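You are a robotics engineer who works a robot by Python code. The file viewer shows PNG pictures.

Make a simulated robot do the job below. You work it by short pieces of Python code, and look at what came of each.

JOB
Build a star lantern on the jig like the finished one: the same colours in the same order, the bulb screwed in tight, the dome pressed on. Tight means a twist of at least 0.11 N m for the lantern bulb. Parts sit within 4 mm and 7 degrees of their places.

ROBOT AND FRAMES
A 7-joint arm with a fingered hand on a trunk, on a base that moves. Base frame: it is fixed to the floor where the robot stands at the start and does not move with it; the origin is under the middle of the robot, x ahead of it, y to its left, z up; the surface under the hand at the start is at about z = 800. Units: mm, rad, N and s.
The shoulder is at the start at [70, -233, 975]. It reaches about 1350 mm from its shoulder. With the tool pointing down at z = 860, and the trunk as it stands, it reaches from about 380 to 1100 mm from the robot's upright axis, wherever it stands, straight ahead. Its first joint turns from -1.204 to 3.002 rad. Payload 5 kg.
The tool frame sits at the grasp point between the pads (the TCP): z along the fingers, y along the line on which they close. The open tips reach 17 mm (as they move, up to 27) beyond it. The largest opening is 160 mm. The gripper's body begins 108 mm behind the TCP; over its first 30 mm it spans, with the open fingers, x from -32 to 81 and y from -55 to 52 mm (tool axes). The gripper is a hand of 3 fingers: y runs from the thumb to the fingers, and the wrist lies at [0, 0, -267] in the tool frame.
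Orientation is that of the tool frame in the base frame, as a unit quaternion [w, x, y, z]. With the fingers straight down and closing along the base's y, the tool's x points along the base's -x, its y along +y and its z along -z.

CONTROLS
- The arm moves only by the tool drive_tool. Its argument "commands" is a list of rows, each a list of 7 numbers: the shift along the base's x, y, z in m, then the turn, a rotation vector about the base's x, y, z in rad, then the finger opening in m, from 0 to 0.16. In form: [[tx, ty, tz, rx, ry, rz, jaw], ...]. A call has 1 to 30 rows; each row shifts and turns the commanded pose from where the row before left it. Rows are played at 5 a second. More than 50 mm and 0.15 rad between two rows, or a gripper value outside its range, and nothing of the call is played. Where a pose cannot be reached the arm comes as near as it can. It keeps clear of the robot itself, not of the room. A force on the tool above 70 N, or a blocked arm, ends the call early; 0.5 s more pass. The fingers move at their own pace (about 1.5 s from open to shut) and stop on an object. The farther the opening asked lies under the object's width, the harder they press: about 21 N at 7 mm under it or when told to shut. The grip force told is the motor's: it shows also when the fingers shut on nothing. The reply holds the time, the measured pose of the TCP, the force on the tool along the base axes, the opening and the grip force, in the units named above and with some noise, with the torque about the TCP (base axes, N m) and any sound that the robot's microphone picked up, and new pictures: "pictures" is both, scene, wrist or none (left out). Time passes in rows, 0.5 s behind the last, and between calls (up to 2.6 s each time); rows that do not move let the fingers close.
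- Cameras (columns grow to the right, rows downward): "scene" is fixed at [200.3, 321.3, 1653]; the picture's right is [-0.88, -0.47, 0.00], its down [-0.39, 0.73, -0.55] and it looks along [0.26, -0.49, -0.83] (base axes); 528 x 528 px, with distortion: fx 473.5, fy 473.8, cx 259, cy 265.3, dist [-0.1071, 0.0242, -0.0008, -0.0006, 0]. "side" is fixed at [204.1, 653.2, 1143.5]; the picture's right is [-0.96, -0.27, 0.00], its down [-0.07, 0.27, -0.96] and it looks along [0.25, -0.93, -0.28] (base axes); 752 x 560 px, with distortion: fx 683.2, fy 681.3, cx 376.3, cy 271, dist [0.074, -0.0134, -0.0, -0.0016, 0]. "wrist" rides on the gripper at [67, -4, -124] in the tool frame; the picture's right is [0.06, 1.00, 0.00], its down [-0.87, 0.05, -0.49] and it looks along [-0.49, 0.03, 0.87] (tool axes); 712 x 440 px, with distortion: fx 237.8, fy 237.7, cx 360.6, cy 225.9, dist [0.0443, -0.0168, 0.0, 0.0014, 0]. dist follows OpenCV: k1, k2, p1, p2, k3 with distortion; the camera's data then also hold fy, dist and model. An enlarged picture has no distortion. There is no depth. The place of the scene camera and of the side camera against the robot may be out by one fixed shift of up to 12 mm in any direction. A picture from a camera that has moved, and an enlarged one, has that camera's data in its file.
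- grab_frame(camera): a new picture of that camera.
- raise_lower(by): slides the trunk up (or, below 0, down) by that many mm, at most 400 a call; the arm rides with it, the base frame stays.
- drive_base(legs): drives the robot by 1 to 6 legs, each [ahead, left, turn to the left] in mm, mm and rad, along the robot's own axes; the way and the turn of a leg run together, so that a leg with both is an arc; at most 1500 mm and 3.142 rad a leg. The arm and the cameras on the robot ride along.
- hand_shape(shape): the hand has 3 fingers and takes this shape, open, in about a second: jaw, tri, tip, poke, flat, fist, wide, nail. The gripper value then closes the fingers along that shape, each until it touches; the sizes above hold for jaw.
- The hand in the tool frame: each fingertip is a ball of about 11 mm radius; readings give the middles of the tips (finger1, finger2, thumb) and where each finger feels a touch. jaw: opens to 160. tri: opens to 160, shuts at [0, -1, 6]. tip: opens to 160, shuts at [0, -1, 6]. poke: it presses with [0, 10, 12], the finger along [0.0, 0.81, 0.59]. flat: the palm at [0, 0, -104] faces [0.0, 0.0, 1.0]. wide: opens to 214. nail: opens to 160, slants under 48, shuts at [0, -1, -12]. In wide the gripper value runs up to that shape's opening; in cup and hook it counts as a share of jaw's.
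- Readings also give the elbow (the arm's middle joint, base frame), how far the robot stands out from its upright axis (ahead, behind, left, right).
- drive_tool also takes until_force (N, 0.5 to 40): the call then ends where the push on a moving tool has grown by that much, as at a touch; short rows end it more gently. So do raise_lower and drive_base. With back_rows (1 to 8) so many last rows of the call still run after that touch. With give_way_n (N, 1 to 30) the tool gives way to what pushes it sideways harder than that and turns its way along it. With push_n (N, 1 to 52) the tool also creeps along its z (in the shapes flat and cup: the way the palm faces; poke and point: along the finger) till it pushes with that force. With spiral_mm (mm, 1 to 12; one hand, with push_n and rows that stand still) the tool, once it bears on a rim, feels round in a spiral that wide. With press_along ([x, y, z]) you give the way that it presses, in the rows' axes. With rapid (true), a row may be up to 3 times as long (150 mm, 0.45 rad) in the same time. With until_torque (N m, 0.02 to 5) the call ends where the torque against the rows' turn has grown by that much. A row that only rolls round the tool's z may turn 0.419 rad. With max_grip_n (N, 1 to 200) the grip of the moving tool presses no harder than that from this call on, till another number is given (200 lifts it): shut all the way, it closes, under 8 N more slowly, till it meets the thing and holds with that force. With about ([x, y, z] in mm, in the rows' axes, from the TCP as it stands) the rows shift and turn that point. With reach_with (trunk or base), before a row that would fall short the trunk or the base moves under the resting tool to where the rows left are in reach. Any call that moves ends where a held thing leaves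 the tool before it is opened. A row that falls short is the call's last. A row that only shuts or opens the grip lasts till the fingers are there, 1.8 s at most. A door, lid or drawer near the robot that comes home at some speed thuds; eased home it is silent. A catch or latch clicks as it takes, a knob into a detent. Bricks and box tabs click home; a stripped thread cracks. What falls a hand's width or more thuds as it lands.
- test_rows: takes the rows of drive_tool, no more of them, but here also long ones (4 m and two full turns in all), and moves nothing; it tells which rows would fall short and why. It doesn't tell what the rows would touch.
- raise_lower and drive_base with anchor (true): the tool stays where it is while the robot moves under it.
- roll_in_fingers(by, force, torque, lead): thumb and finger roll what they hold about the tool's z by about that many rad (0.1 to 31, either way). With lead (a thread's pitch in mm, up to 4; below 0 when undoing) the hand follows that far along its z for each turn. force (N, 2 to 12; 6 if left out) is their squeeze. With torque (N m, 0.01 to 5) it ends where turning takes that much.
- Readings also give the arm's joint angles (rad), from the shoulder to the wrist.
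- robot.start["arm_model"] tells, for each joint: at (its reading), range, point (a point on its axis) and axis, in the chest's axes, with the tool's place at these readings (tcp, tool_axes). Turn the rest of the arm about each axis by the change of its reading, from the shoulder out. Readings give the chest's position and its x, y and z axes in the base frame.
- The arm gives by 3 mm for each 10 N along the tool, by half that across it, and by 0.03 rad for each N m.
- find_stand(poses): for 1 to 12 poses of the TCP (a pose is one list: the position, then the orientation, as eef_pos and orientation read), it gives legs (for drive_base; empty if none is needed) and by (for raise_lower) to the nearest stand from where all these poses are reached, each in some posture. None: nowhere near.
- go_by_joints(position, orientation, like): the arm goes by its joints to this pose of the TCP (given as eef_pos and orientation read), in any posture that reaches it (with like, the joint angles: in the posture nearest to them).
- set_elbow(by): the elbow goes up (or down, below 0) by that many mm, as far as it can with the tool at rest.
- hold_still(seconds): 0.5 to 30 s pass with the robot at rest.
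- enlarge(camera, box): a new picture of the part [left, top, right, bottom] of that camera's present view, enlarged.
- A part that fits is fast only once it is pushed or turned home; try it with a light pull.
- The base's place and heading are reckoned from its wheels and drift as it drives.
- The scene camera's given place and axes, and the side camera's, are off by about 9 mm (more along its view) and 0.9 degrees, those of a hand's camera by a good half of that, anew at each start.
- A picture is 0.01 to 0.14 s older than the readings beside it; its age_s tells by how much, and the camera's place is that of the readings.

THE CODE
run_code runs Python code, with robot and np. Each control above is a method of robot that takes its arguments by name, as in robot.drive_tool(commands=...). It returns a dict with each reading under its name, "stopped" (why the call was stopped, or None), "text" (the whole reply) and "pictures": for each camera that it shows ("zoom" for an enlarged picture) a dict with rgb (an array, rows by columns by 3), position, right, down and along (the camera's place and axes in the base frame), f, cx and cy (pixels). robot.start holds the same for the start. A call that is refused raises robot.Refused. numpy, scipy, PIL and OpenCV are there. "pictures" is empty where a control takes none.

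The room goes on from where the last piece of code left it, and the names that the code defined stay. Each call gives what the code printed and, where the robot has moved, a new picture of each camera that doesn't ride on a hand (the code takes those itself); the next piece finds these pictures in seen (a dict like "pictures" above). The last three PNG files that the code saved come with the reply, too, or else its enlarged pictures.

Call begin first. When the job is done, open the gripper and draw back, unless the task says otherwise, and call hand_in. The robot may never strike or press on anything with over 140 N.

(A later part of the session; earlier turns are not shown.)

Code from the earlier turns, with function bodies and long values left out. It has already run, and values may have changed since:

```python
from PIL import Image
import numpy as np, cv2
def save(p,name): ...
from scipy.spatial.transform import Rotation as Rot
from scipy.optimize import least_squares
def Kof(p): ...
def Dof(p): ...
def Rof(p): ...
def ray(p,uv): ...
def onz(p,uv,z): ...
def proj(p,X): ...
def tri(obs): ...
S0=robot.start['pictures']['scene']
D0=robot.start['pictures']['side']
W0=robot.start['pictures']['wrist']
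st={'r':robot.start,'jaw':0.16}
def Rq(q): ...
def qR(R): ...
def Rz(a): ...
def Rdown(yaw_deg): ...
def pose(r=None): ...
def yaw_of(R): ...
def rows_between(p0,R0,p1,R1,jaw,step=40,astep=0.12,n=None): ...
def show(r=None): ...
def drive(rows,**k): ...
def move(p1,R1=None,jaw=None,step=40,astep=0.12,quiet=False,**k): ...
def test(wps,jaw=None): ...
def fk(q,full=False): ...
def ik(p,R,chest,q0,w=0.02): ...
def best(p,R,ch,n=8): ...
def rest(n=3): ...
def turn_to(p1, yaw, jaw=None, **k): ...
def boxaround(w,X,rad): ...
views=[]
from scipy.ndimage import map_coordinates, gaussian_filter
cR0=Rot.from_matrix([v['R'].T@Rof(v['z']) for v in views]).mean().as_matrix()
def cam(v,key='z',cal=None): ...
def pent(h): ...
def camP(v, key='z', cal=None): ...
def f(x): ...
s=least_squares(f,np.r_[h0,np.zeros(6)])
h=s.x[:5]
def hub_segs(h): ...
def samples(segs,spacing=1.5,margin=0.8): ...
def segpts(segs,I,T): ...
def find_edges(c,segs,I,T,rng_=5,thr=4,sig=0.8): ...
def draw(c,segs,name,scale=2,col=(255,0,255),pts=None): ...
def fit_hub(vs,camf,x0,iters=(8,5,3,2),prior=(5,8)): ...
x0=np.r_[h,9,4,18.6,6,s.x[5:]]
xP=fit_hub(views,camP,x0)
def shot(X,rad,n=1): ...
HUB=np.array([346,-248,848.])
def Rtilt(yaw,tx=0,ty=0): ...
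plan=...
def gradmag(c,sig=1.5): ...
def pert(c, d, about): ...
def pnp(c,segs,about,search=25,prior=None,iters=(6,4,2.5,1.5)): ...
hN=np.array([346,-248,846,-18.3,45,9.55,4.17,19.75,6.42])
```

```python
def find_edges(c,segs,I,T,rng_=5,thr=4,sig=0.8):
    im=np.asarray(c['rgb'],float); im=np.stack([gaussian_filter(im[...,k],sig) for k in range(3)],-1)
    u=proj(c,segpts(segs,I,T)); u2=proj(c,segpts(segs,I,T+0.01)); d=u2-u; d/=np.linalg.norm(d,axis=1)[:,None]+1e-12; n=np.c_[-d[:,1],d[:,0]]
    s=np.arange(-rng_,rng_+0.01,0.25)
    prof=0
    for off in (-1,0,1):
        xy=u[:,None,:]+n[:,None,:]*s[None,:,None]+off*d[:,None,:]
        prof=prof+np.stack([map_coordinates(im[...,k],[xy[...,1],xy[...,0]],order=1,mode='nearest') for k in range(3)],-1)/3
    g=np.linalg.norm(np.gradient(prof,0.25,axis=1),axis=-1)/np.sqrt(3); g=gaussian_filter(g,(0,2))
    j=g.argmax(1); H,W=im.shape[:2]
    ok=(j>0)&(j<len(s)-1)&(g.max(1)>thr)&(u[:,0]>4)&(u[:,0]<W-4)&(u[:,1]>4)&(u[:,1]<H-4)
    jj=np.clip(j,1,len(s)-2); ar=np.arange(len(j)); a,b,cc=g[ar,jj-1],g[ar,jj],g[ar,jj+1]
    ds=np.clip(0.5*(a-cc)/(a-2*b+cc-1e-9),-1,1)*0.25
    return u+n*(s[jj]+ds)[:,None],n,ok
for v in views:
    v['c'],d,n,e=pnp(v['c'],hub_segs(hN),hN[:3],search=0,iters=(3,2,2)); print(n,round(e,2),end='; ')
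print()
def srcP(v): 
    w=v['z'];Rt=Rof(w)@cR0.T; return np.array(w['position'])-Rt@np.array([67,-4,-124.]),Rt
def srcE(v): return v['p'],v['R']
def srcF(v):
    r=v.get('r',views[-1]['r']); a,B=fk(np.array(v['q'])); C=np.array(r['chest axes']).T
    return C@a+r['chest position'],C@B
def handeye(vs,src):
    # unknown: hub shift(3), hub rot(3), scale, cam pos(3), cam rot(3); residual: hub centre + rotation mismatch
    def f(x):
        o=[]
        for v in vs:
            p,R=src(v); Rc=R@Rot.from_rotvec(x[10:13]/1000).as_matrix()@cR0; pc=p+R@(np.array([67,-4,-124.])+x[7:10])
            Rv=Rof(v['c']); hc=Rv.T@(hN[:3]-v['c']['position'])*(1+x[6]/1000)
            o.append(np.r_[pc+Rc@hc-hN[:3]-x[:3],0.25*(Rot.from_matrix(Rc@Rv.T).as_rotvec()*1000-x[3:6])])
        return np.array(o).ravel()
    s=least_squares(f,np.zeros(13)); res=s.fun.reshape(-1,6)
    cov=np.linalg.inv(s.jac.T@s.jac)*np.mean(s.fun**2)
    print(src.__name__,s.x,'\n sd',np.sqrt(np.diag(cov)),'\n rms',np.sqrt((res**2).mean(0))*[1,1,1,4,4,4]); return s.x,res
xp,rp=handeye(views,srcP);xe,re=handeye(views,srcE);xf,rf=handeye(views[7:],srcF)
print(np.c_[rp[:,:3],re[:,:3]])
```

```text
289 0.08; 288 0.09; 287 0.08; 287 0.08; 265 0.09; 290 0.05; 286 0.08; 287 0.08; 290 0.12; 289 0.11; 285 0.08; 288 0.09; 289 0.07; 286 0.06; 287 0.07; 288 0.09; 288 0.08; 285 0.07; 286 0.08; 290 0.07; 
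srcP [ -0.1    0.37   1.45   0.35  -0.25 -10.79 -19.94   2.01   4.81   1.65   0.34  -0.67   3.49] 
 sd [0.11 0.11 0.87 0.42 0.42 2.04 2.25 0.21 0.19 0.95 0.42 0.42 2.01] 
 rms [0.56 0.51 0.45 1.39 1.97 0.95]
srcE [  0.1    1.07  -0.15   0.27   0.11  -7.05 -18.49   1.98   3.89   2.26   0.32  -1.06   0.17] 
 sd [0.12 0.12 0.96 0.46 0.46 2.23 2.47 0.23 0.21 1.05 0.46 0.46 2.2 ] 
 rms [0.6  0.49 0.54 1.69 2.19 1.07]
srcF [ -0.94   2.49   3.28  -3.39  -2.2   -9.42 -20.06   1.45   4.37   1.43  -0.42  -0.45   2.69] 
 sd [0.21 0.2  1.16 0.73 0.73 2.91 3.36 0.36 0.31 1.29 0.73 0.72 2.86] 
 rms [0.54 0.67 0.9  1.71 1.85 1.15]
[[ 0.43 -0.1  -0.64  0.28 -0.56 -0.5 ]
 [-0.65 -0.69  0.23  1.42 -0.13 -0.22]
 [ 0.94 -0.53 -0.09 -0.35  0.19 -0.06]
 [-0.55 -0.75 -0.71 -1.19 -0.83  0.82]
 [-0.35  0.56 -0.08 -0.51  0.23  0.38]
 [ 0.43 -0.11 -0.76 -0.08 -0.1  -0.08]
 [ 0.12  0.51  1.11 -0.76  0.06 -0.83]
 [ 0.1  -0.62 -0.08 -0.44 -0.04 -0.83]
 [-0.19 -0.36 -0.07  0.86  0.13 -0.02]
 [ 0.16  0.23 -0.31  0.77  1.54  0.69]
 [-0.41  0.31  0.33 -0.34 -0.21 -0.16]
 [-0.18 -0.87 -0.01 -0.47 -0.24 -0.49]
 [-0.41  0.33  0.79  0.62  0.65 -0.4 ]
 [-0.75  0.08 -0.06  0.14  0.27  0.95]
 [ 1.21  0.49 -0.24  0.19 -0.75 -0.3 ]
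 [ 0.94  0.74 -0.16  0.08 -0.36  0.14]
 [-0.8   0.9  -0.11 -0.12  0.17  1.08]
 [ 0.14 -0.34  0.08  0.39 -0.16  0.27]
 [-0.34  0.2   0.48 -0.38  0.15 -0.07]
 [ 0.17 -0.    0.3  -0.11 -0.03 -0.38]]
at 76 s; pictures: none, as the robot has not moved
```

```python
def srcA(v):
    (a,A),(b,B)=srcP(v),srcE(v); return (a+b)/2,Rot.from_matrix([A,B]).mean().as_matrix()
xa,ra=handeye(views,srcA)
CP=np.array([67,-4,-124.])+xa[7:10]; CR=Rot.from_rotvec(xa[10:13]/1000).as_matrix()@cR0
sc=1+xa[6]/1000
H=np.r_[hN[:3]+xa[:3],hN[3]+np.degrees(xa[5]/1000),hN[4:]*sc];print('H',H,CP)
def camat(w,p,R):
    w=dict(w); w['position']=p+R@CP; w['right'],w['down'],w['along']=(R@CR).T; return w
def C(v,key='z'): return camat(v[key],*srcA(v))
def Ct(v,key='z'): return camat(v[key],np.zeros(3),np.eye(3))   # camera in the tool frame
# commanded-pose tracking
def resync():
    p,R,_=rest(1); w=robot.grab_frame(camera='wrist')['pictures']['wrist']
    st['cp'],st['cR']=srcA(dict(p=p,R=R,z=w))
resync()
def drive(rows,**k):
    k.setdefault('pictures','none')
    r=robot.drive_tool(commands=rows,**k); st['r']=r; st['jaw']=rows[-1][6]
    if r['stopped'] or 'push_n' in k or 'give_way_n' in k:
        st['cp'],st['cR']=pose(r)
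    else:
        for row in rows:
            st['cp']=st['cp']+np.array(row[:3])*1000; st['cR']=Rot.from_rotvec(row[3:6]).as_matrix()@st['cR']
    return r
def move(p1,R1=None,jaw=None,step=40,astep=0.12,quiet=False,**k):
    p0,R0=st['cp'],st['cR']; R1=R0 if R1 is None else R1; jaw=st['jaw'] if jaw is None else jaw
    rows=rows_between(p0,R0,p1,R1,jaw,step,astep)
    for i in range(0,len(rows),30):
        r=drive(rows[i:i+30],**k)
        if r['stopped']: break
    if not quiet or r['stopped']: show()
    if not r['stopped'] and np.linalg.norm(pose()[0]-st['cp'])>5: print('!! off command by',pose()[0]-st['cp'],r['text'][:300])
    return r
def turn_to(p1,yaw,jaw=None,**k):
    p0=st['cp'].copy(); y0=yaw_of(st['cR']); y0=y0+360*round((st['yaw']-y0)/360)
    n=max(1,int(np.ceil(abs(yaw-y0)/120))); k.setdefault('astep',0.14)
    for i in range(1,n+1):
        r=move(p0+(np.array(p1)-p0)*i/n,Rdown(y0+(yaw-y0)*i/n),jaw=jaw,quiet=(i<n),**k)
        if r['stopped']: break
    st['yaw']=yaw
    return r
def shot(X,rad,n=1):
    p,R,_=rest(n)
    w=robot.grab_frame(camera='wrist')['pictures']['wrist']
    v=dict(p=p,R=R,w=w,z=w,q=st['r']['joint angles'],r=st['r'],cp=st['cp'].copy(),cR=st['cR'].copy())
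    if X is not None: v['z']=robot.enlarge(camera='wrist',box=boxaround(C(v,'w'),X,rad))['pictures']['zoom']
    return v
def zoom(v,X,rad):
    v=dict(v); v['z']=robot.enlarge(camera='wrist',box=boxaround(C(v,'w'),X,rad))['pictures']['zoom']; return v
turn_to([470,-340,940],0)
v1=shot([590,-345,810],80); save(v1['w'],'a.png'); save(v1['z'],'b.png')
move([480,-340,1060],Rtilt(0,0,-35))
v2=shot(None,0); save(v2['w'],'c.png')
```

```text
srcA [ -0.     0.72   0.65   0.31  -0.07  -8.92 -19.21   1.99   4.35   1.96   0.33  -0.87   1.83] 
 sd [0.09 0.09 0.71 0.34 0.34 1.66 1.83 0.17 0.15 0.78 0.34 0.34 1.64] 
 rms [0.41 0.39 0.27 1.3  2.01 0.84]
H [ 346.   -247.28  846.65  -18.81   44.14    9.37    4.09   19.37    6.3 ] [  68.99    0.35 -122.04]
t 77.6 pos [ 470.3 -343.4  938. ] yaw -0.1 z [-0.004, 0.0, -1.0] F [0.3, 0.6, 0.8] T [0.05, 0.01, 0.02] gap 160.1 grip 0.0 stop None q [1.375, 1.08, -1.99, 2.239, -1.147, -0.431, 1.087]
t 80.3 pos [ 478.3 -341.1 1029.2] yaw 0.2 z [0.439, -0.003, -0.899] F [0.7, 0.2, -0.2] T [0.02, 0.02, 0.02] gap 160.1 grip 0.1 stop None q [1.84, 1.129, -2.56, 2.524, -0.714, -0.916, 0.995]
!! off command by [ -1.7  -1.1 -30.8] t: 80.3
eef_pos: [478.3, -341.1, 1029.2]
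orientation: [0.225, -0.001, 0.974, -0.002]
force: [0.7, 0.2, -0.2]
torque: [0.02, 0.02, 0.02]
finger_gap: 160.1
grip_force: 0.1
shape: jaw
fingertips: [[16.2, 90.0, 6.7], [-14.8, 89.9, 6.4], [-0.9, -91.8, 5.3]]
joint angles: [1.84, 1.129, -2.56, 2.524, -0.71
at 81 s; pictures: scene, side, a.png, b.png, c.png
```

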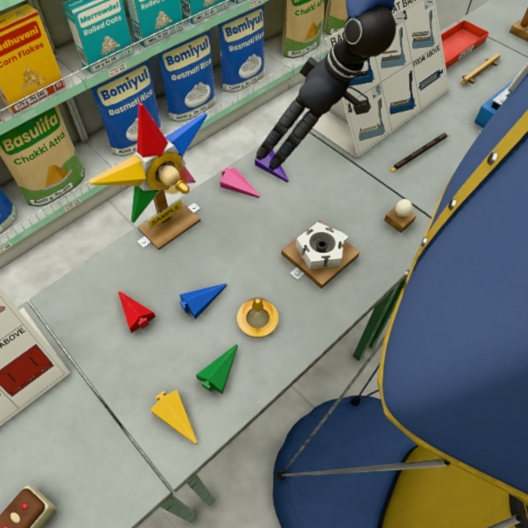

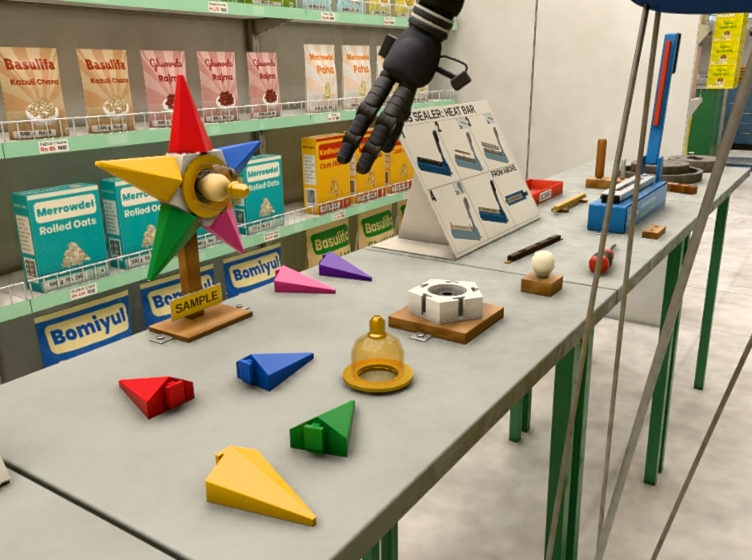

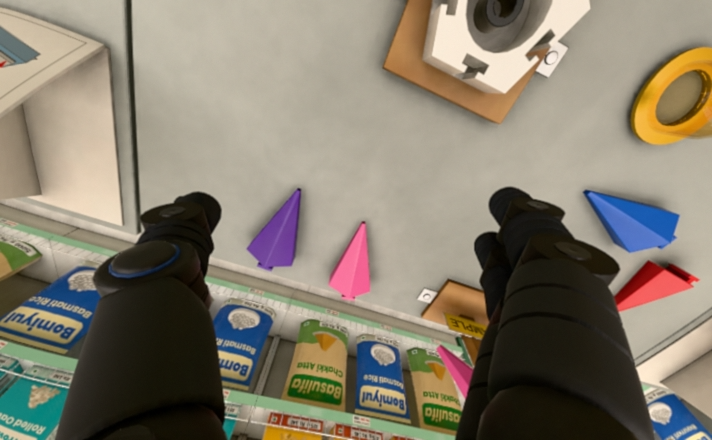

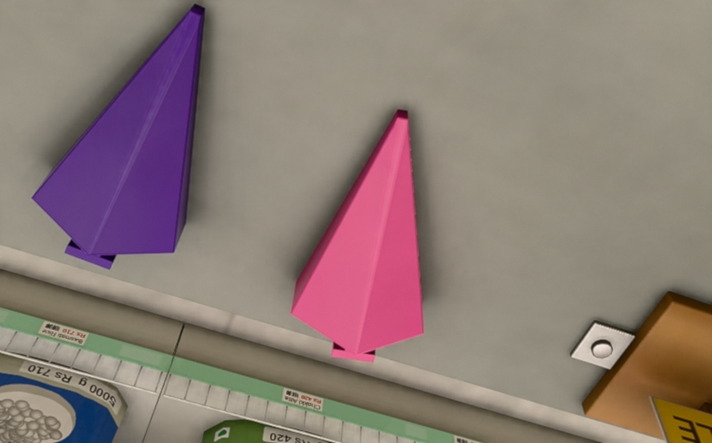

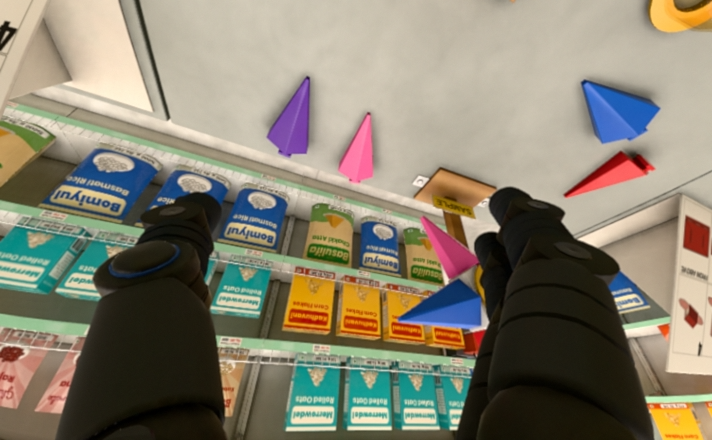

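```python
print(st['r']['stopped'])
resync()
def reach_ok(rows):
    rr=np.array(rows); 
    t=robot.test_rows(commands=rows)['text']
    return 'every row is in reach' in t,t
def move(p1,R1=None,jaw=None,step=40,astep=0.12,quiet=False,check=True,**k):
    p0,R0=st['cp'],st['cR']; R1=R0 if R1 is None else R1; jaw=st['jaw'] if jaw is None else jaw
    rows=rows_between(p0,R0,p1,R1,jaw,step,astep)
    for i in range(0,len(rows),30):
        if check:
            ok,t=reach_ok(rows[i:i+30])
            if not ok: raise RuntimeError(t)
        r=drive(rows[i:i+30],**k)
        if r['stopped']: break
    if not quiet or r['stopped']: show()
    if not r['stopped'] and np.linalg.norm(pose()[0]-st['cp'])>5: print('!! off command by',pose()[0]-st['cp'])
    return r
v0=dict(p=pose(robot.start)[0],R=pose(robot.start)[1],w=W0,z=W0)
print('blue tip',tri([(C(v0,'w'),(403,211)),(C(v2,'w'),(398,317))]))
print('pink tip',tri([(C(v0,'w'),(415,178)),(C(v2,'w'),(421,217)),(C(v1,'w'),(438,347))]))
print('pink spike tip',tri([(C(v0,'w'),(363,89)),(C(v2,'w'),(369,113)),(C(v1,'w'),(364,222))]))
print('pink spike tenon',tri([(C(v0,'w'),(351,158)),(C(v2,'w'),(354,182)),(C(v1,'w'),(350,298))]))
move([470,-300,960],Rdown(0)); print(st['cp'])
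move([470,-60,960],Rdown(0))
v3=shot([560,-30,810],120); save(v3['w'],'a.png')
move([470,90,940],Rdown(0))
v4=shot([470,90,810],120); save(v4['w'],'b.png')
```

```text
None
blue tip (array([ 638.14, -285.87, 1039.47]), [0.5069230977265532, 0.5069230977265718])
pink tip (array([ 653.17, -239.07,  886.16]), [2.1785327344885714, 1.5908928754395244, 0.8828156254417696])
pink spike tip (array([ 540.13, -329.13,  803.26]), [0.23864979231408123, 0.5055327771457694, 0.7427854446929366])
pink spike tenon (array([ 642.77, -343.08,  829.33]), [0.12611136591994274, 0.948906303790379, 0.8236501534729304])
t 82.7 pos [ 470.9 -296.6  960.7] yaw -0.2 z [0.004, -0.0, -1.0] F [0.7, -0.9, 0.5] T [0.04, -0.01, 0.02] gap 160.1 grip 0.0 stop None q [1.62, 0.925, -2.262, 2.302, -1.037, -0.403, 1.262]
[ 470. -300.  960.]
t 84.5 pos [470.1 -59.  964.6] yaw -0.3 z [0.006, -0.002, -1.0] F [0.0, 0.0, 0.9] T [0.01, 0.0, -0.05] gap 160.1 grip 0.0 stop None q [1.491, 0.415, -2.065, 2.232, -1.192, -0.384, 1.768]
t 86.4 pos [472.6  89.2 942.1] yaw -0.2 z [0.006, -0.002, -1.0] F [0.8, 0.4, -0.8] T [-0.01, -0.01, 0.01] gap 160.1 grip 0.2 stop None q [1.445, 0.134, -2.002, 2.049, -1.229, -0.323, 1.892]
at 87 s; pictures: scene, side, a.png, b.png
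```

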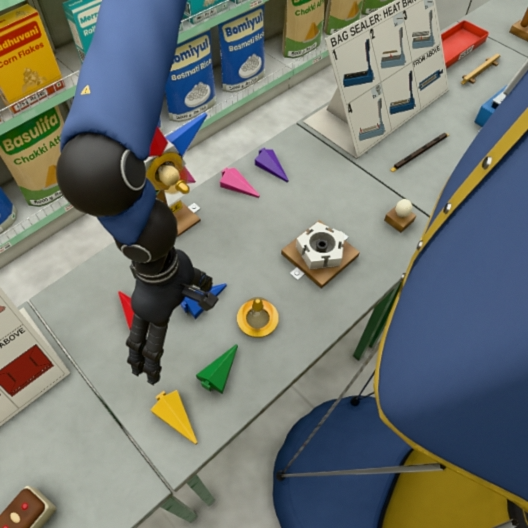

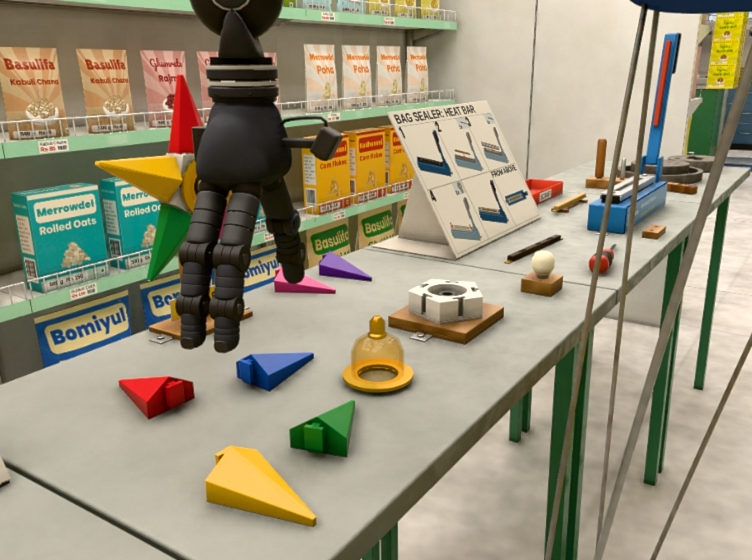

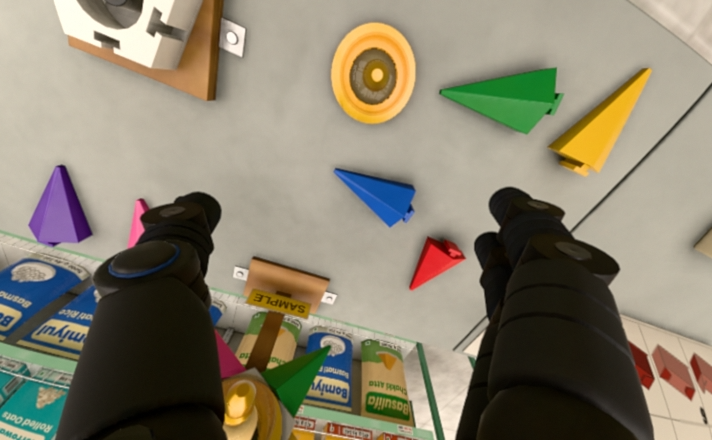

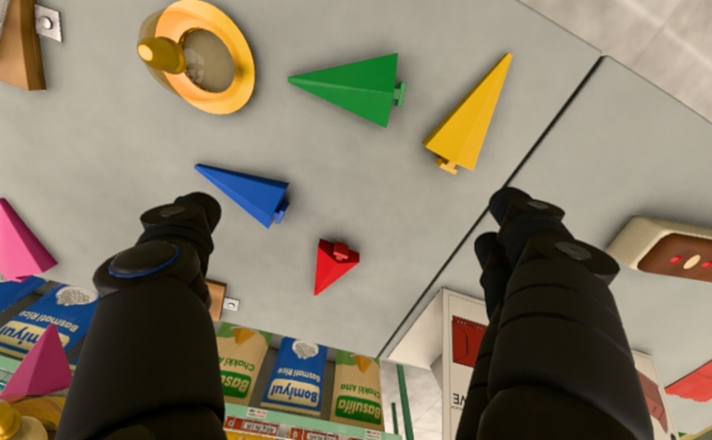

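```python
c4=C(v4,'w');c3=C(v3,'w')
for n,a,b in [('green tip',(289,79),(440,93)),('yel tip',(510,54),(648,69)),('blue tip',(196,165),(335,169)),('red tip',(315,294),(411,289)),('dome knob',(145,52),(377,75)),
              ('green tenon',(403,94),(560,103)),('yel tenon',(447,169),(575,170)),('blue tenon',(283,210),(411,213)),('red tenon',(341,249),(453,248))]:
    print(n,*tri([(c4,a),(c3,b)]))
Y=np.array([430,185,812.])
yv=[]
for y,d,z in [(40,-20,870),(100,-25,870),(152,-20,865),(152,-70,860)]:
    a=np.radians(y)
    turn_to([Y[0]+d*np.cos(a),Y[1]+d*np.sin(a),z],y)
    yv.append(shot(Y,62))
save(yv[0]['z'],'a.png');save(yv[1]['z'],'b.png');save(yv[3]['z'],'c.png')
```

```text
green tip [401.02  23.62 803.73] [0.8851756907822252, 0.8851756907822419]
yel tip [371.68 218.57 803.98] [0.19610687233389734, 0.19610687233388494]
blue tip [485.59 -83.1  805.6 ] [0.21009993070009783, 0.21009993070007132]
red tip [670.74  37.54 807.11] [0.09395777515880133, 0.09395777515891768]
dome knob [392.59 -45.83 877.58] [0.25834506592031947, 0.2583450659202861]
green tenon [405.2  125.62 834.17] [0.2897709425098763, 0.28977094250972835]
yel tenon [469.09 182.75 820.68] [0.6506169963768436, 0.650616996376871]
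blue tenon [525.94  10.75 826.47] [1.8736713502637912, 1.8736713502637845]
red tenon [577.31  75.64 822.41] [1.1893453966995549, 1.1893453966996639]
t 88.5 pos [414.7 173.  872.3] yaw 39.9 z [0.006, 0.002, -1.0] F [-0.4, -0.2, -1.0] T [-0.02, 0.06, -0.01] gap 160.1 grip 0.1 stop None q [1.374, -0.072, -2.093, 1.923, -1.155, -0.363, 1.278]
t 91.0 pos [435.6 162.2 869.4] yaw 100.1 z [-0.005, 0.007, -1.0] F [0.3, -0.2, -0.3] T [0.0, -0.02, 0.0] gap 160.1 grip 0.1 stop None q [1.482, -0.106, -2.215, 1.92, -0.988, -0.291, 0.22]
t 93.3 pos [448.8 176.7 867.3] yaw 152.2 z [-0.005, 0.005, -1.0] F [0.4, -0.3, 0.2] T [-0.03, 0.0, -0.01] gap 160.1 grip 0.0 stop None q [1.485, -0.126, -2.22, 1.869, -0.972, -0.26, -0.716]
t 94.6 pos [493.7 154.5 861. ] yaw 152.1 z [-0.006, 0.008, -1.0] F [-0.3, 0.2, -0.9] T [0.04, 0.01, 0.02] gap 160.1 grip 0.0 stop None q [1.497, -0.066, -2.231, 1.834, -0.942, -0.23, -0.805]
at 95 s; pictures: scene, side, a.png, b.png, c.png
```

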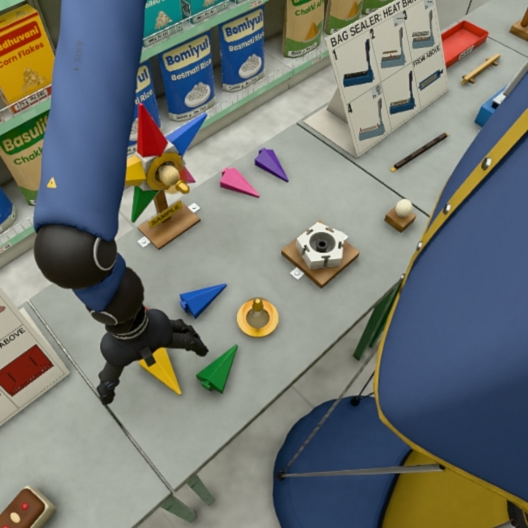

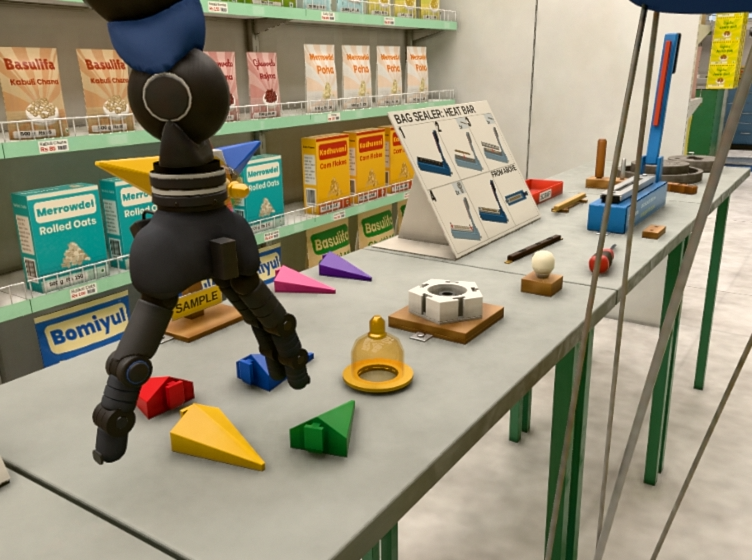

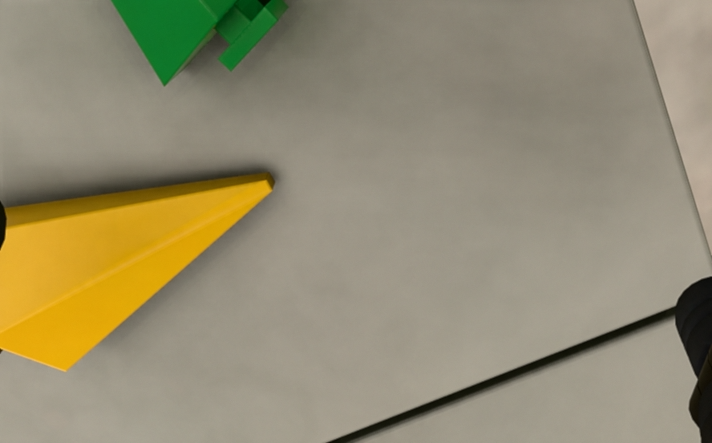

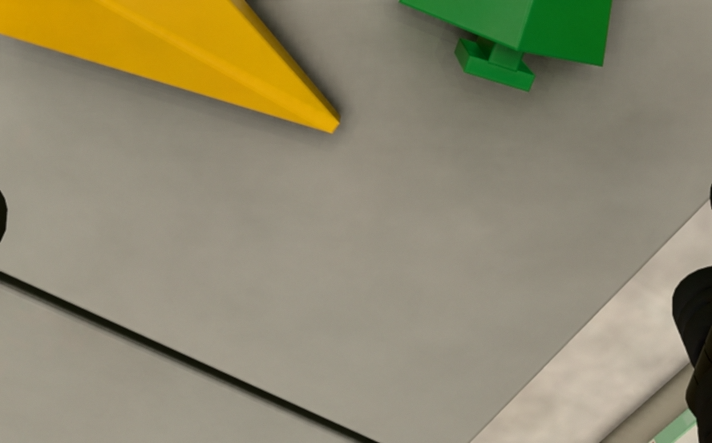

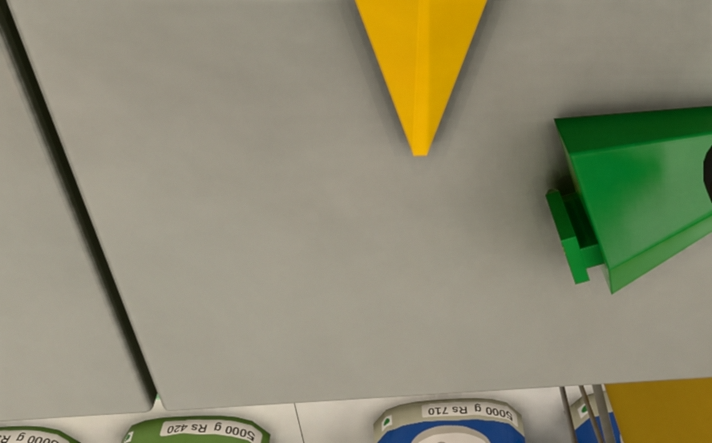

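```python
turn_to([493,154,900],152)
print(onz(C(yv[0]),[(272,182)],804),onz(C(yv[1]),[(337,128)],804),onz(C(yv[3]),[(420,155)],804))
turn_to([520,110,900],152)
v=shot([470,140,812],70); save(v['w'],'a.png'); save(v['z'],'b.png')
s=robot.grab_frame(camera='scene')['pictures']['scene']; d=robot.grab_frame(camera='side')['pictures']['side']
df=np.abs(d['rgb'].astype(float)-D0['rgb']).max(-1); df2=np.abs(s['rgb'].astype(float)-S0['rgb']).max(-1)
im=np.zeros((560,752+528),np.uint8); im[:,:752]=np.clip(df*2,0,255); im[:528,752:]=np.clip(df2*2,0,255); Image.fromarray(im).save('c.png')
```

```text
t 95.8 pos [494.8 156.4 899.9] yaw 152.1 z [-0.005, 0.005, -1.0] F [-0.4, -0.7, 0.0] T [0.02, 0.02, -0.02] gap 160.1 grip 0.1 stop None q [1.545, -0.058, -2.19, 1.883, -0.977, -0.204, -0.77]
[[441.24 157.12 804.  ]] [[442.8  158.51 804.  ]] [[441.54 158.36 804.  ]]
t 96.7 pos [520.6 111.5 901.1] yaw 152.1 z [-0.005, 0.005, -1.0] F [0.1, -0.7, -1.1] T [-0.02, -0.02, -0.01] gap 160.1 grip 0.2 stop None q [1.588, 0.023, -2.217, 1.922, -0.944, -0.192, -0.826]
at 97 s; pictures: scene, side, a.png, b.png, c.png
```

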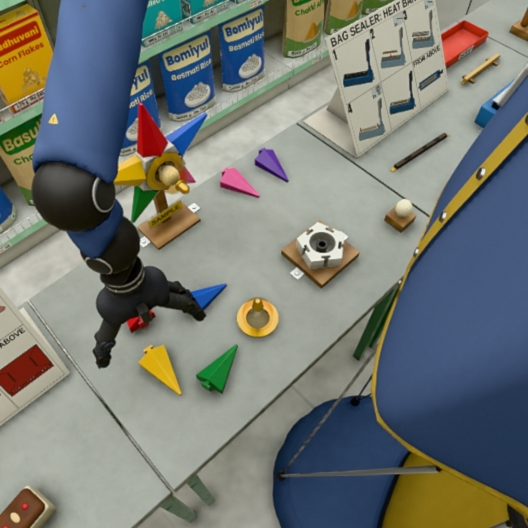

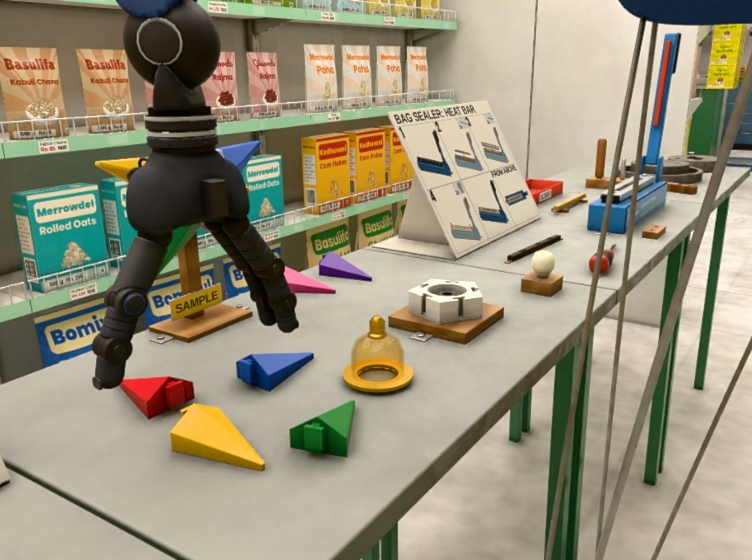

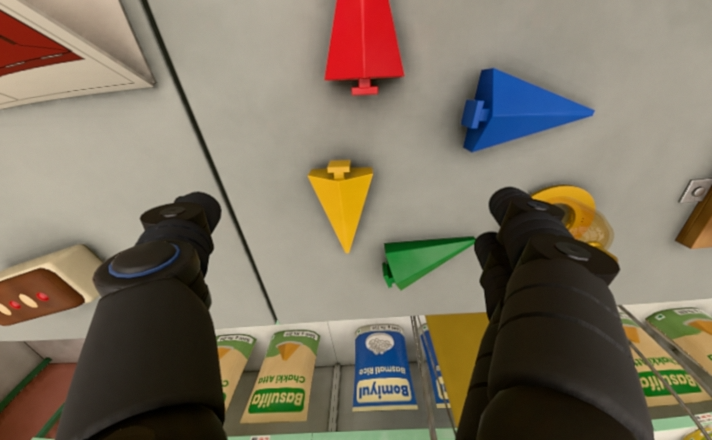

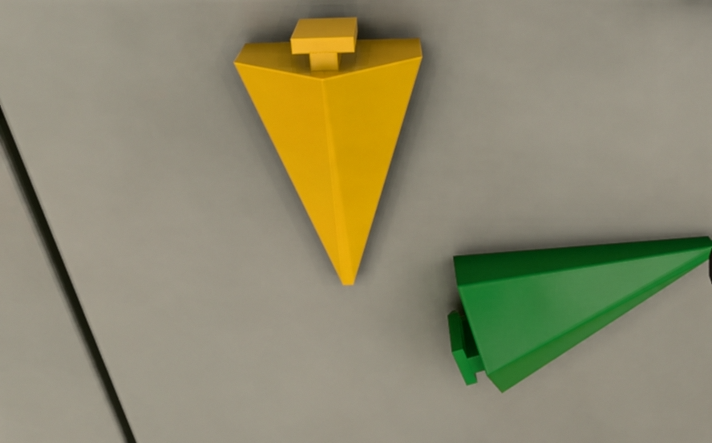

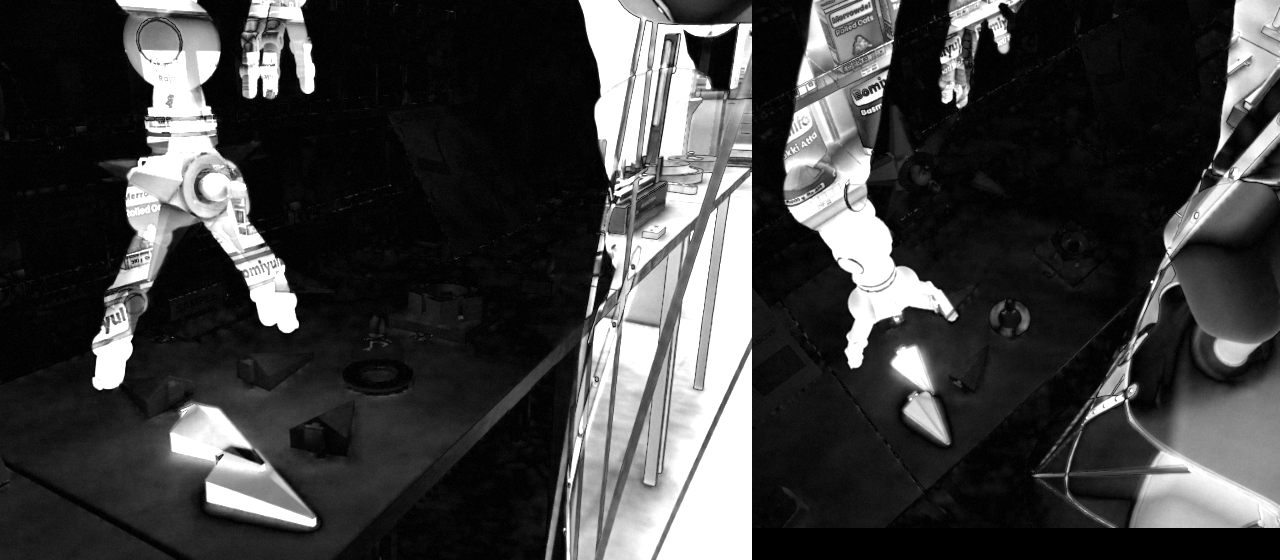

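```python
Y=np.array([490,135,815.])
yv=[]
for y,d,z in [(157,-90,875),(157,-20,875),(100,-40,880),(210,-40,880)]:
    a=np.radians(y)
    turn_to([Y[0]+d*np.cos(a),Y[1]+d*np.sin(a),z],y)
    yv.append(shot(Y+[12,-5,0],52))
save(yv[0]['z'],'a.png');save(yv[2]['z'],'b.png');save(yv[3]['z'],'c.png')
```

```text
t 98.0 pos [575.4  99.2 874.5] yaw 157.0 z [-0.007, 0.006, -1.0] F [-0.2, 1.0, -0.2] T [-0.05, -0.02, 0.03] gap 160.1 grip 0.0 stop None q [1.545, 0.065, -2.215, 1.801, -0.937, -0.162, -1.049]
t 99.3 pos [513.5 128.6 877.6] yaw 156.9 z [-0.003, 0.005, -1.0] F [-0.2, 0.4, -0.3] T [0.02, 0.01, -0.03] gap 160.1 grip 0.1 stop None q [1.515, 0.002, -2.203, 1.866, -0.969, -0.23, -0.929]
!! off command by [5.09 1.41 2.6 ]
t 101.9 pos [499.3  97.3 880.5] yaw 99.7 z [0.002, 0.006, -1.0] F [0.6, -1.0, 0.2] T [0.02, 0.02, 0.0] gap 160.1 grip 0.1 stop None q [1.424, 0.112, -2.094, 1.925, -1.103, -0.325, 0.035]
t 105.6 pos [525.4 154.4 879.7] yaw -149.6 z [-0.004, 0.005, -1.0] F [-0.4, -0.6, -1.1] T [0.02, 0.01, 0.02] gap 160.1 grip 0.0 stop None q [1.543, -0.049, -2.208, 1.819, -0.955, -0.175, -1.848]
at 106 s; pictures: scene, side, a.png, b.png, c.png
```

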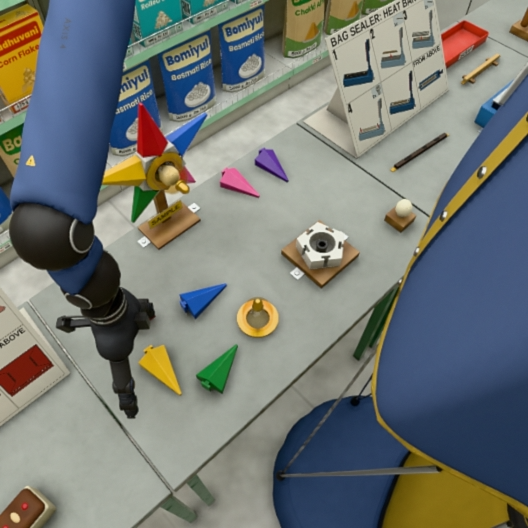

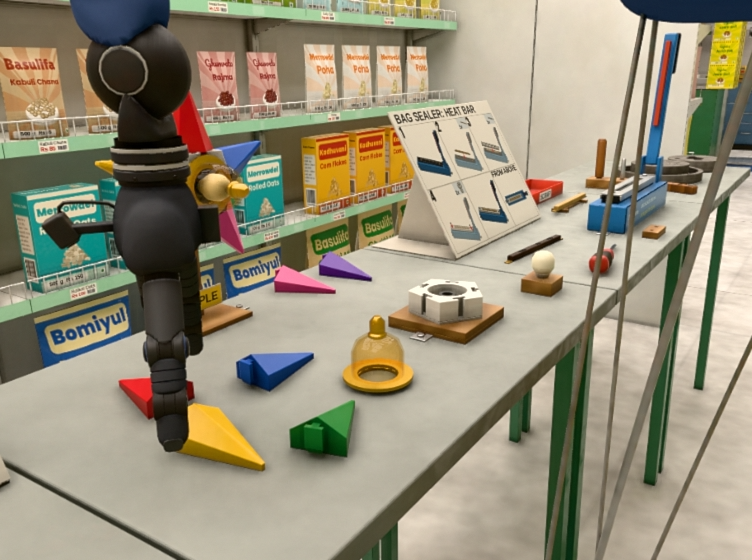

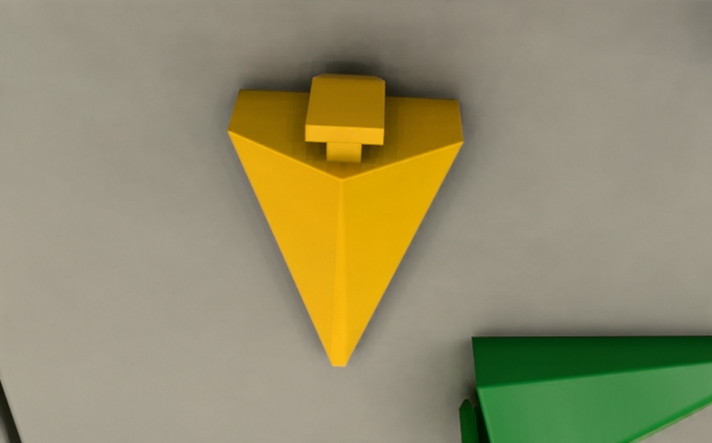

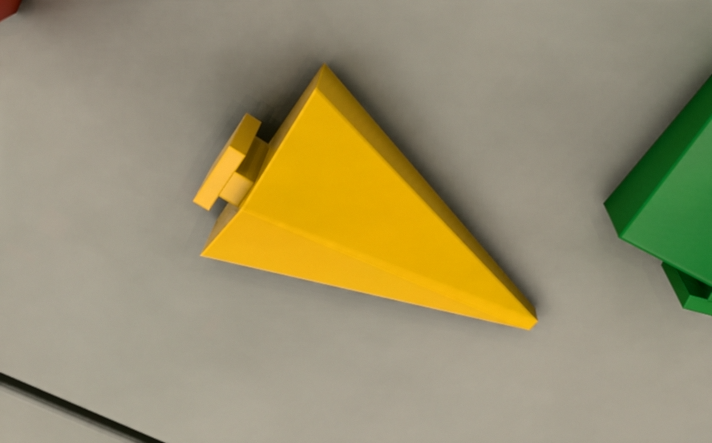

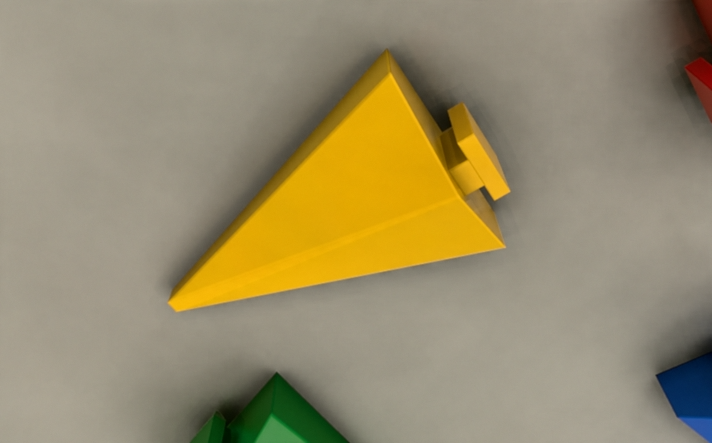

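```python
def T_(p6):  # x,y,z,yaw(deg),pitch,roll
    return np.array(p6[:3],float),Rot.from_euler('ZYX',p6[3:6],degrees=True).as_matrix()
def kp(g):
    b,L,h1,h2,bt,ht,wn,ln,wh,th,zt=g[:11]
    return dict(bb=(0,b,0),bt=(0,b,h1),r=(0,0,h2),tt=(L,bt,ht),ho=(-ln-th,wh,zt),hi=(-ln,wh,zt),nb=(0,wn,zt))
O=[(0,'bb',-1,(240,89)),(0,'bb',1,(461,100)),(0,'bt',-1,(228,130)),(0,'bt',1,(463,142)),(0,'r',1,(343,179)),(0,'tt',-1,(332,366)),(0,'tt',1,(345,366)),
(0,'ho',-1,(306,125)),(0,'ho',1,(384,128)),(0,'hi',-1,(305,141)),(0,'hi',1,(383,144)),(0,'nb',-1,(327,160)),(0,'nb',1,(361,162)),
(2,'bb',1,(324,64)),(2,'bt',1,(318,87)),(2,'bt',-1,(201,256)),(2,'r',1,(240,207)),(2,'ho',-1,(193,202)),(2,'ho',1,(227,142)),(2,'hi',-1,(209,211)),(2,'hi',1,(245,155)),(2,'tt',1,(537,321)),(2,'tt',-1,(529,330)),
(3,'bb',-1,(388,48)),(3,'bt',-1,(388,72)),(3,'bt',1,(506,247)),(3,'r',1,(462,197)),(3,'ho',1,(511,191)),(3,'ho',-1,(474,132)),(3,'hi',1,(495,201)),(3,'hi',-1,(458,143)),(3,'tt',-1,(169,302)),(3,'tt',1,(177,311))]
cs=[C(v) for v in yv]
def f(x):
    p,R=T_([*x[:4],0,0]);K=kp(x[4:15]);o=[]
    for i,n,sg,u in O: o.append(proj(pert(cs[i],np.r_[x[15+3*i:18+3*i],0,0,0],p),p+R@(np.array(K[n])*[1,sg,1]))[0]-u)
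    return np.r_[np.ravel(o),x[15:]/0.4]
s=least_squares(f,np.r_[525,120,800,157,27,92,20,32,2,6,4,5,9,5,30,np.zeros(12)]);print(s.x,s.fun)
gx=s.x
```

```text
[530.74 121.28 799.52 157.32  29.03  94.47  19.35  37.15   1.97   6.86   3.98   5.46   9.08   4.55  30.31  -0.47  -0.53   0.29  -0.    -0.    -0.
   0.14   0.16  -0.05   0.34   0.37  -0.24] [-0.57  0.64 -1.91  0.26 -0.64  0.09  1.35 -0.7  -0.37  0.3   0.65 -0.38  0.28  0.15 -0.47 -0.97  1.06 -0.19  0.39 -0.42  1.03  0.28  0.06  0.97
  0.07  0.56  0.24 -1.34 -2.03  0.07 -0.9  -0.81  1.15  1.29 -0.93 -1.42  1.85  2.61 -0.4  -0.65  0.76  0.15  0.09  0.16 -0.33 -0.29 -0.71  0.15
  2.46 -0.48 -0.02  0.26 -2.02 -0.75  0.35  0.07  0.61  0.61 -0.27 -0.66 -0.42 -0.36 -0.36  0.21  0.11  0.27 -1.18 -1.32  0.72 -0.   -0.   -0.
  0.34  0.39 -0.12  0.84  0.93 -0.6 ]
at 106 s; pictures: none, as the robot has not moved
```

```python
from scipy.spatial import ConvexHull
def spike_geo(g):
    b,L,h1,h2,bt,ht,wn,ln,wh,th,zt,zc=g[:12]
    segs=[]
    for s in (1,-1):
        segs+=[((0,s*b,0),(0,s*b,h1)),((0,s*b,h1),(0,0,h2)),((0,s*b,h1),(L,s*bt,ht)),((0,s*b,0),(L,s*bt,0)),((0,s*b,0),(0,s*10,0)),
               ((-ln-th,s*wh,zt),(-ln,s*wh,zt)),((-ln-th,s*wh,zt),(-ln-th,s*wh,zc)),((-ln,s*wh,zt),(-ln,s*wh,zc)),((-ln,s*wh,zt),(-ln,s*wn,zt)),((-ln,s*wn,zt),(0,s*wn,zt))]
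    segs+=[((-ln-th,-wh,zt),(-ln-th,wh,zt)),((L,-bt,ht),(L,bt,ht))]
    hulls=[[(0,s*b,z) for s in(1,-1) for z in(0,h1)]+[(0,0,h2)]+[(L,s*bt,z) for s in(1,-1) for z in(0,ht)],
           [(x,s*wh,z) for s in(1,-1) for z in(zc,zt) for x in(-ln,-ln-th)]+[(x,s*(wh-3),1) for s in(1,-1) for x in(-ln-1,-ln-th+1)],
           [(x,s*wn,z) for s in(1,-1) for z in(2,zt) for x in(0,-ln)]]
    return np.array(segs,float),hulls
def visible(X,o,hulls,eps=0.12):
    vis=np.ones(len(X),bool); d=o-X
    for hp in hulls:
        eq=ConvexHull(np.array(hp,float)).equations
        a=X@eq[:,:3].T+eq[:,3]+eps; b=d@eq[:,:3].T
        with np.errstate(divide='ignore',invalid='ignore'): t=-a/b
        t0=np.where(b<0,t,-np.inf).max(1); t1=np.where(b>0,t,np.inf).min(1)
        par=((np.abs(b)<1e-9)&(a>0)).any(1)
        vis&=~((np.maximum(t0,0)<np.minimum(t1,1))&~par)
    return vis
def notdark(c,u,lev=45,rad=4):
    m=(np.asarray(c['rgb']).max(-1)<lev).astype(np.uint8); m=cv2.morphologyEx(m,cv2.MORPH_OPEN,np.ones((5,5),np.uint8)); m=cv2.dilate(m,np.ones((2*rad+1,2*rad+1),np.uint8))
    return map_coordinates(m,[u[:,1],u[:,0]],order=0,mode='nearest')==0
def world(segs,p6):
    p,R=T_(p6); return segs@R.T+p
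def edges_for(c,p6,g,I,T,rg,thr=2.0):
    segs,hulls=spike_geo(g); p,R=T_(p6)
    e,n,ok=find_edges(c,world(segs,p6),I,T,rg,thr=thr)
    ok&=visible(segpts(segs,I,T),R.T@(c['position']-p),hulls)&notdark(c,e)
    return e,n,ok
G=np.r_[gx[4:15],7.]
I_,T__=samples(spike_geo(G)[0],spacing=1.2,margin=0.7)
x=np.r_[gx[:4],G[:11],np.zeros(24)]
for rg in (5,3,2,2):
    cc=lambda i,x:pert(cs[i],x[15+6*i:21+6*i],x[:3])
    E=[edges_for(cc(i,x),[*x[:4],0,0],np.r_[x[4:15],7],I_,T__,rg) for i in range(4)]
    def f(x):
        X=segpts(world(spike_geo(np.r_[x[4:15],7])[0],[*x[:4],0,0]),I_,T__)
        return np.concatenate([((proj(cc(i,x),X)-e)*n).sum(1)[ok] for i,(e,n,ok) in enumerate(E)]+[(x[15:].reshape(4,6)/[.3,.3,.3,1,1,1]).ravel()])
    s=least_squares(f,x,loss='soft_l1',f_scale=0.4);x=s.x
print(x,np.median(np.abs(s.fun)))
G=np.r_[x[4:15],7]
draw(cc(0,x),world(spike_geo(G)[0],[*x[:4],0,0]),'a.png');draw(cc(2,x),world(spike_geo(G)[0],[*x[:4],0,0]),'b.png')
YEL=x[:4].copy()
```

```text
[530.72 121.26 799.46 157.33  29.02  94.76  19.56  37.25   2.02   6.84   4.02   5.34   9.05   4.43  30.5   -0.44  -0.83   0.81  -0.21  -0.17   0.23
   0.06  -0.11   0.09  -0.23  -0.16  -0.33  -0.05   0.25  -0.11  -0.22  -0.16  -0.24   0.28   0.15  -0.25  -0.1   -0.14   0.34] 0.07091567484051667
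at 106 s; pictures: a.png, b.png
```

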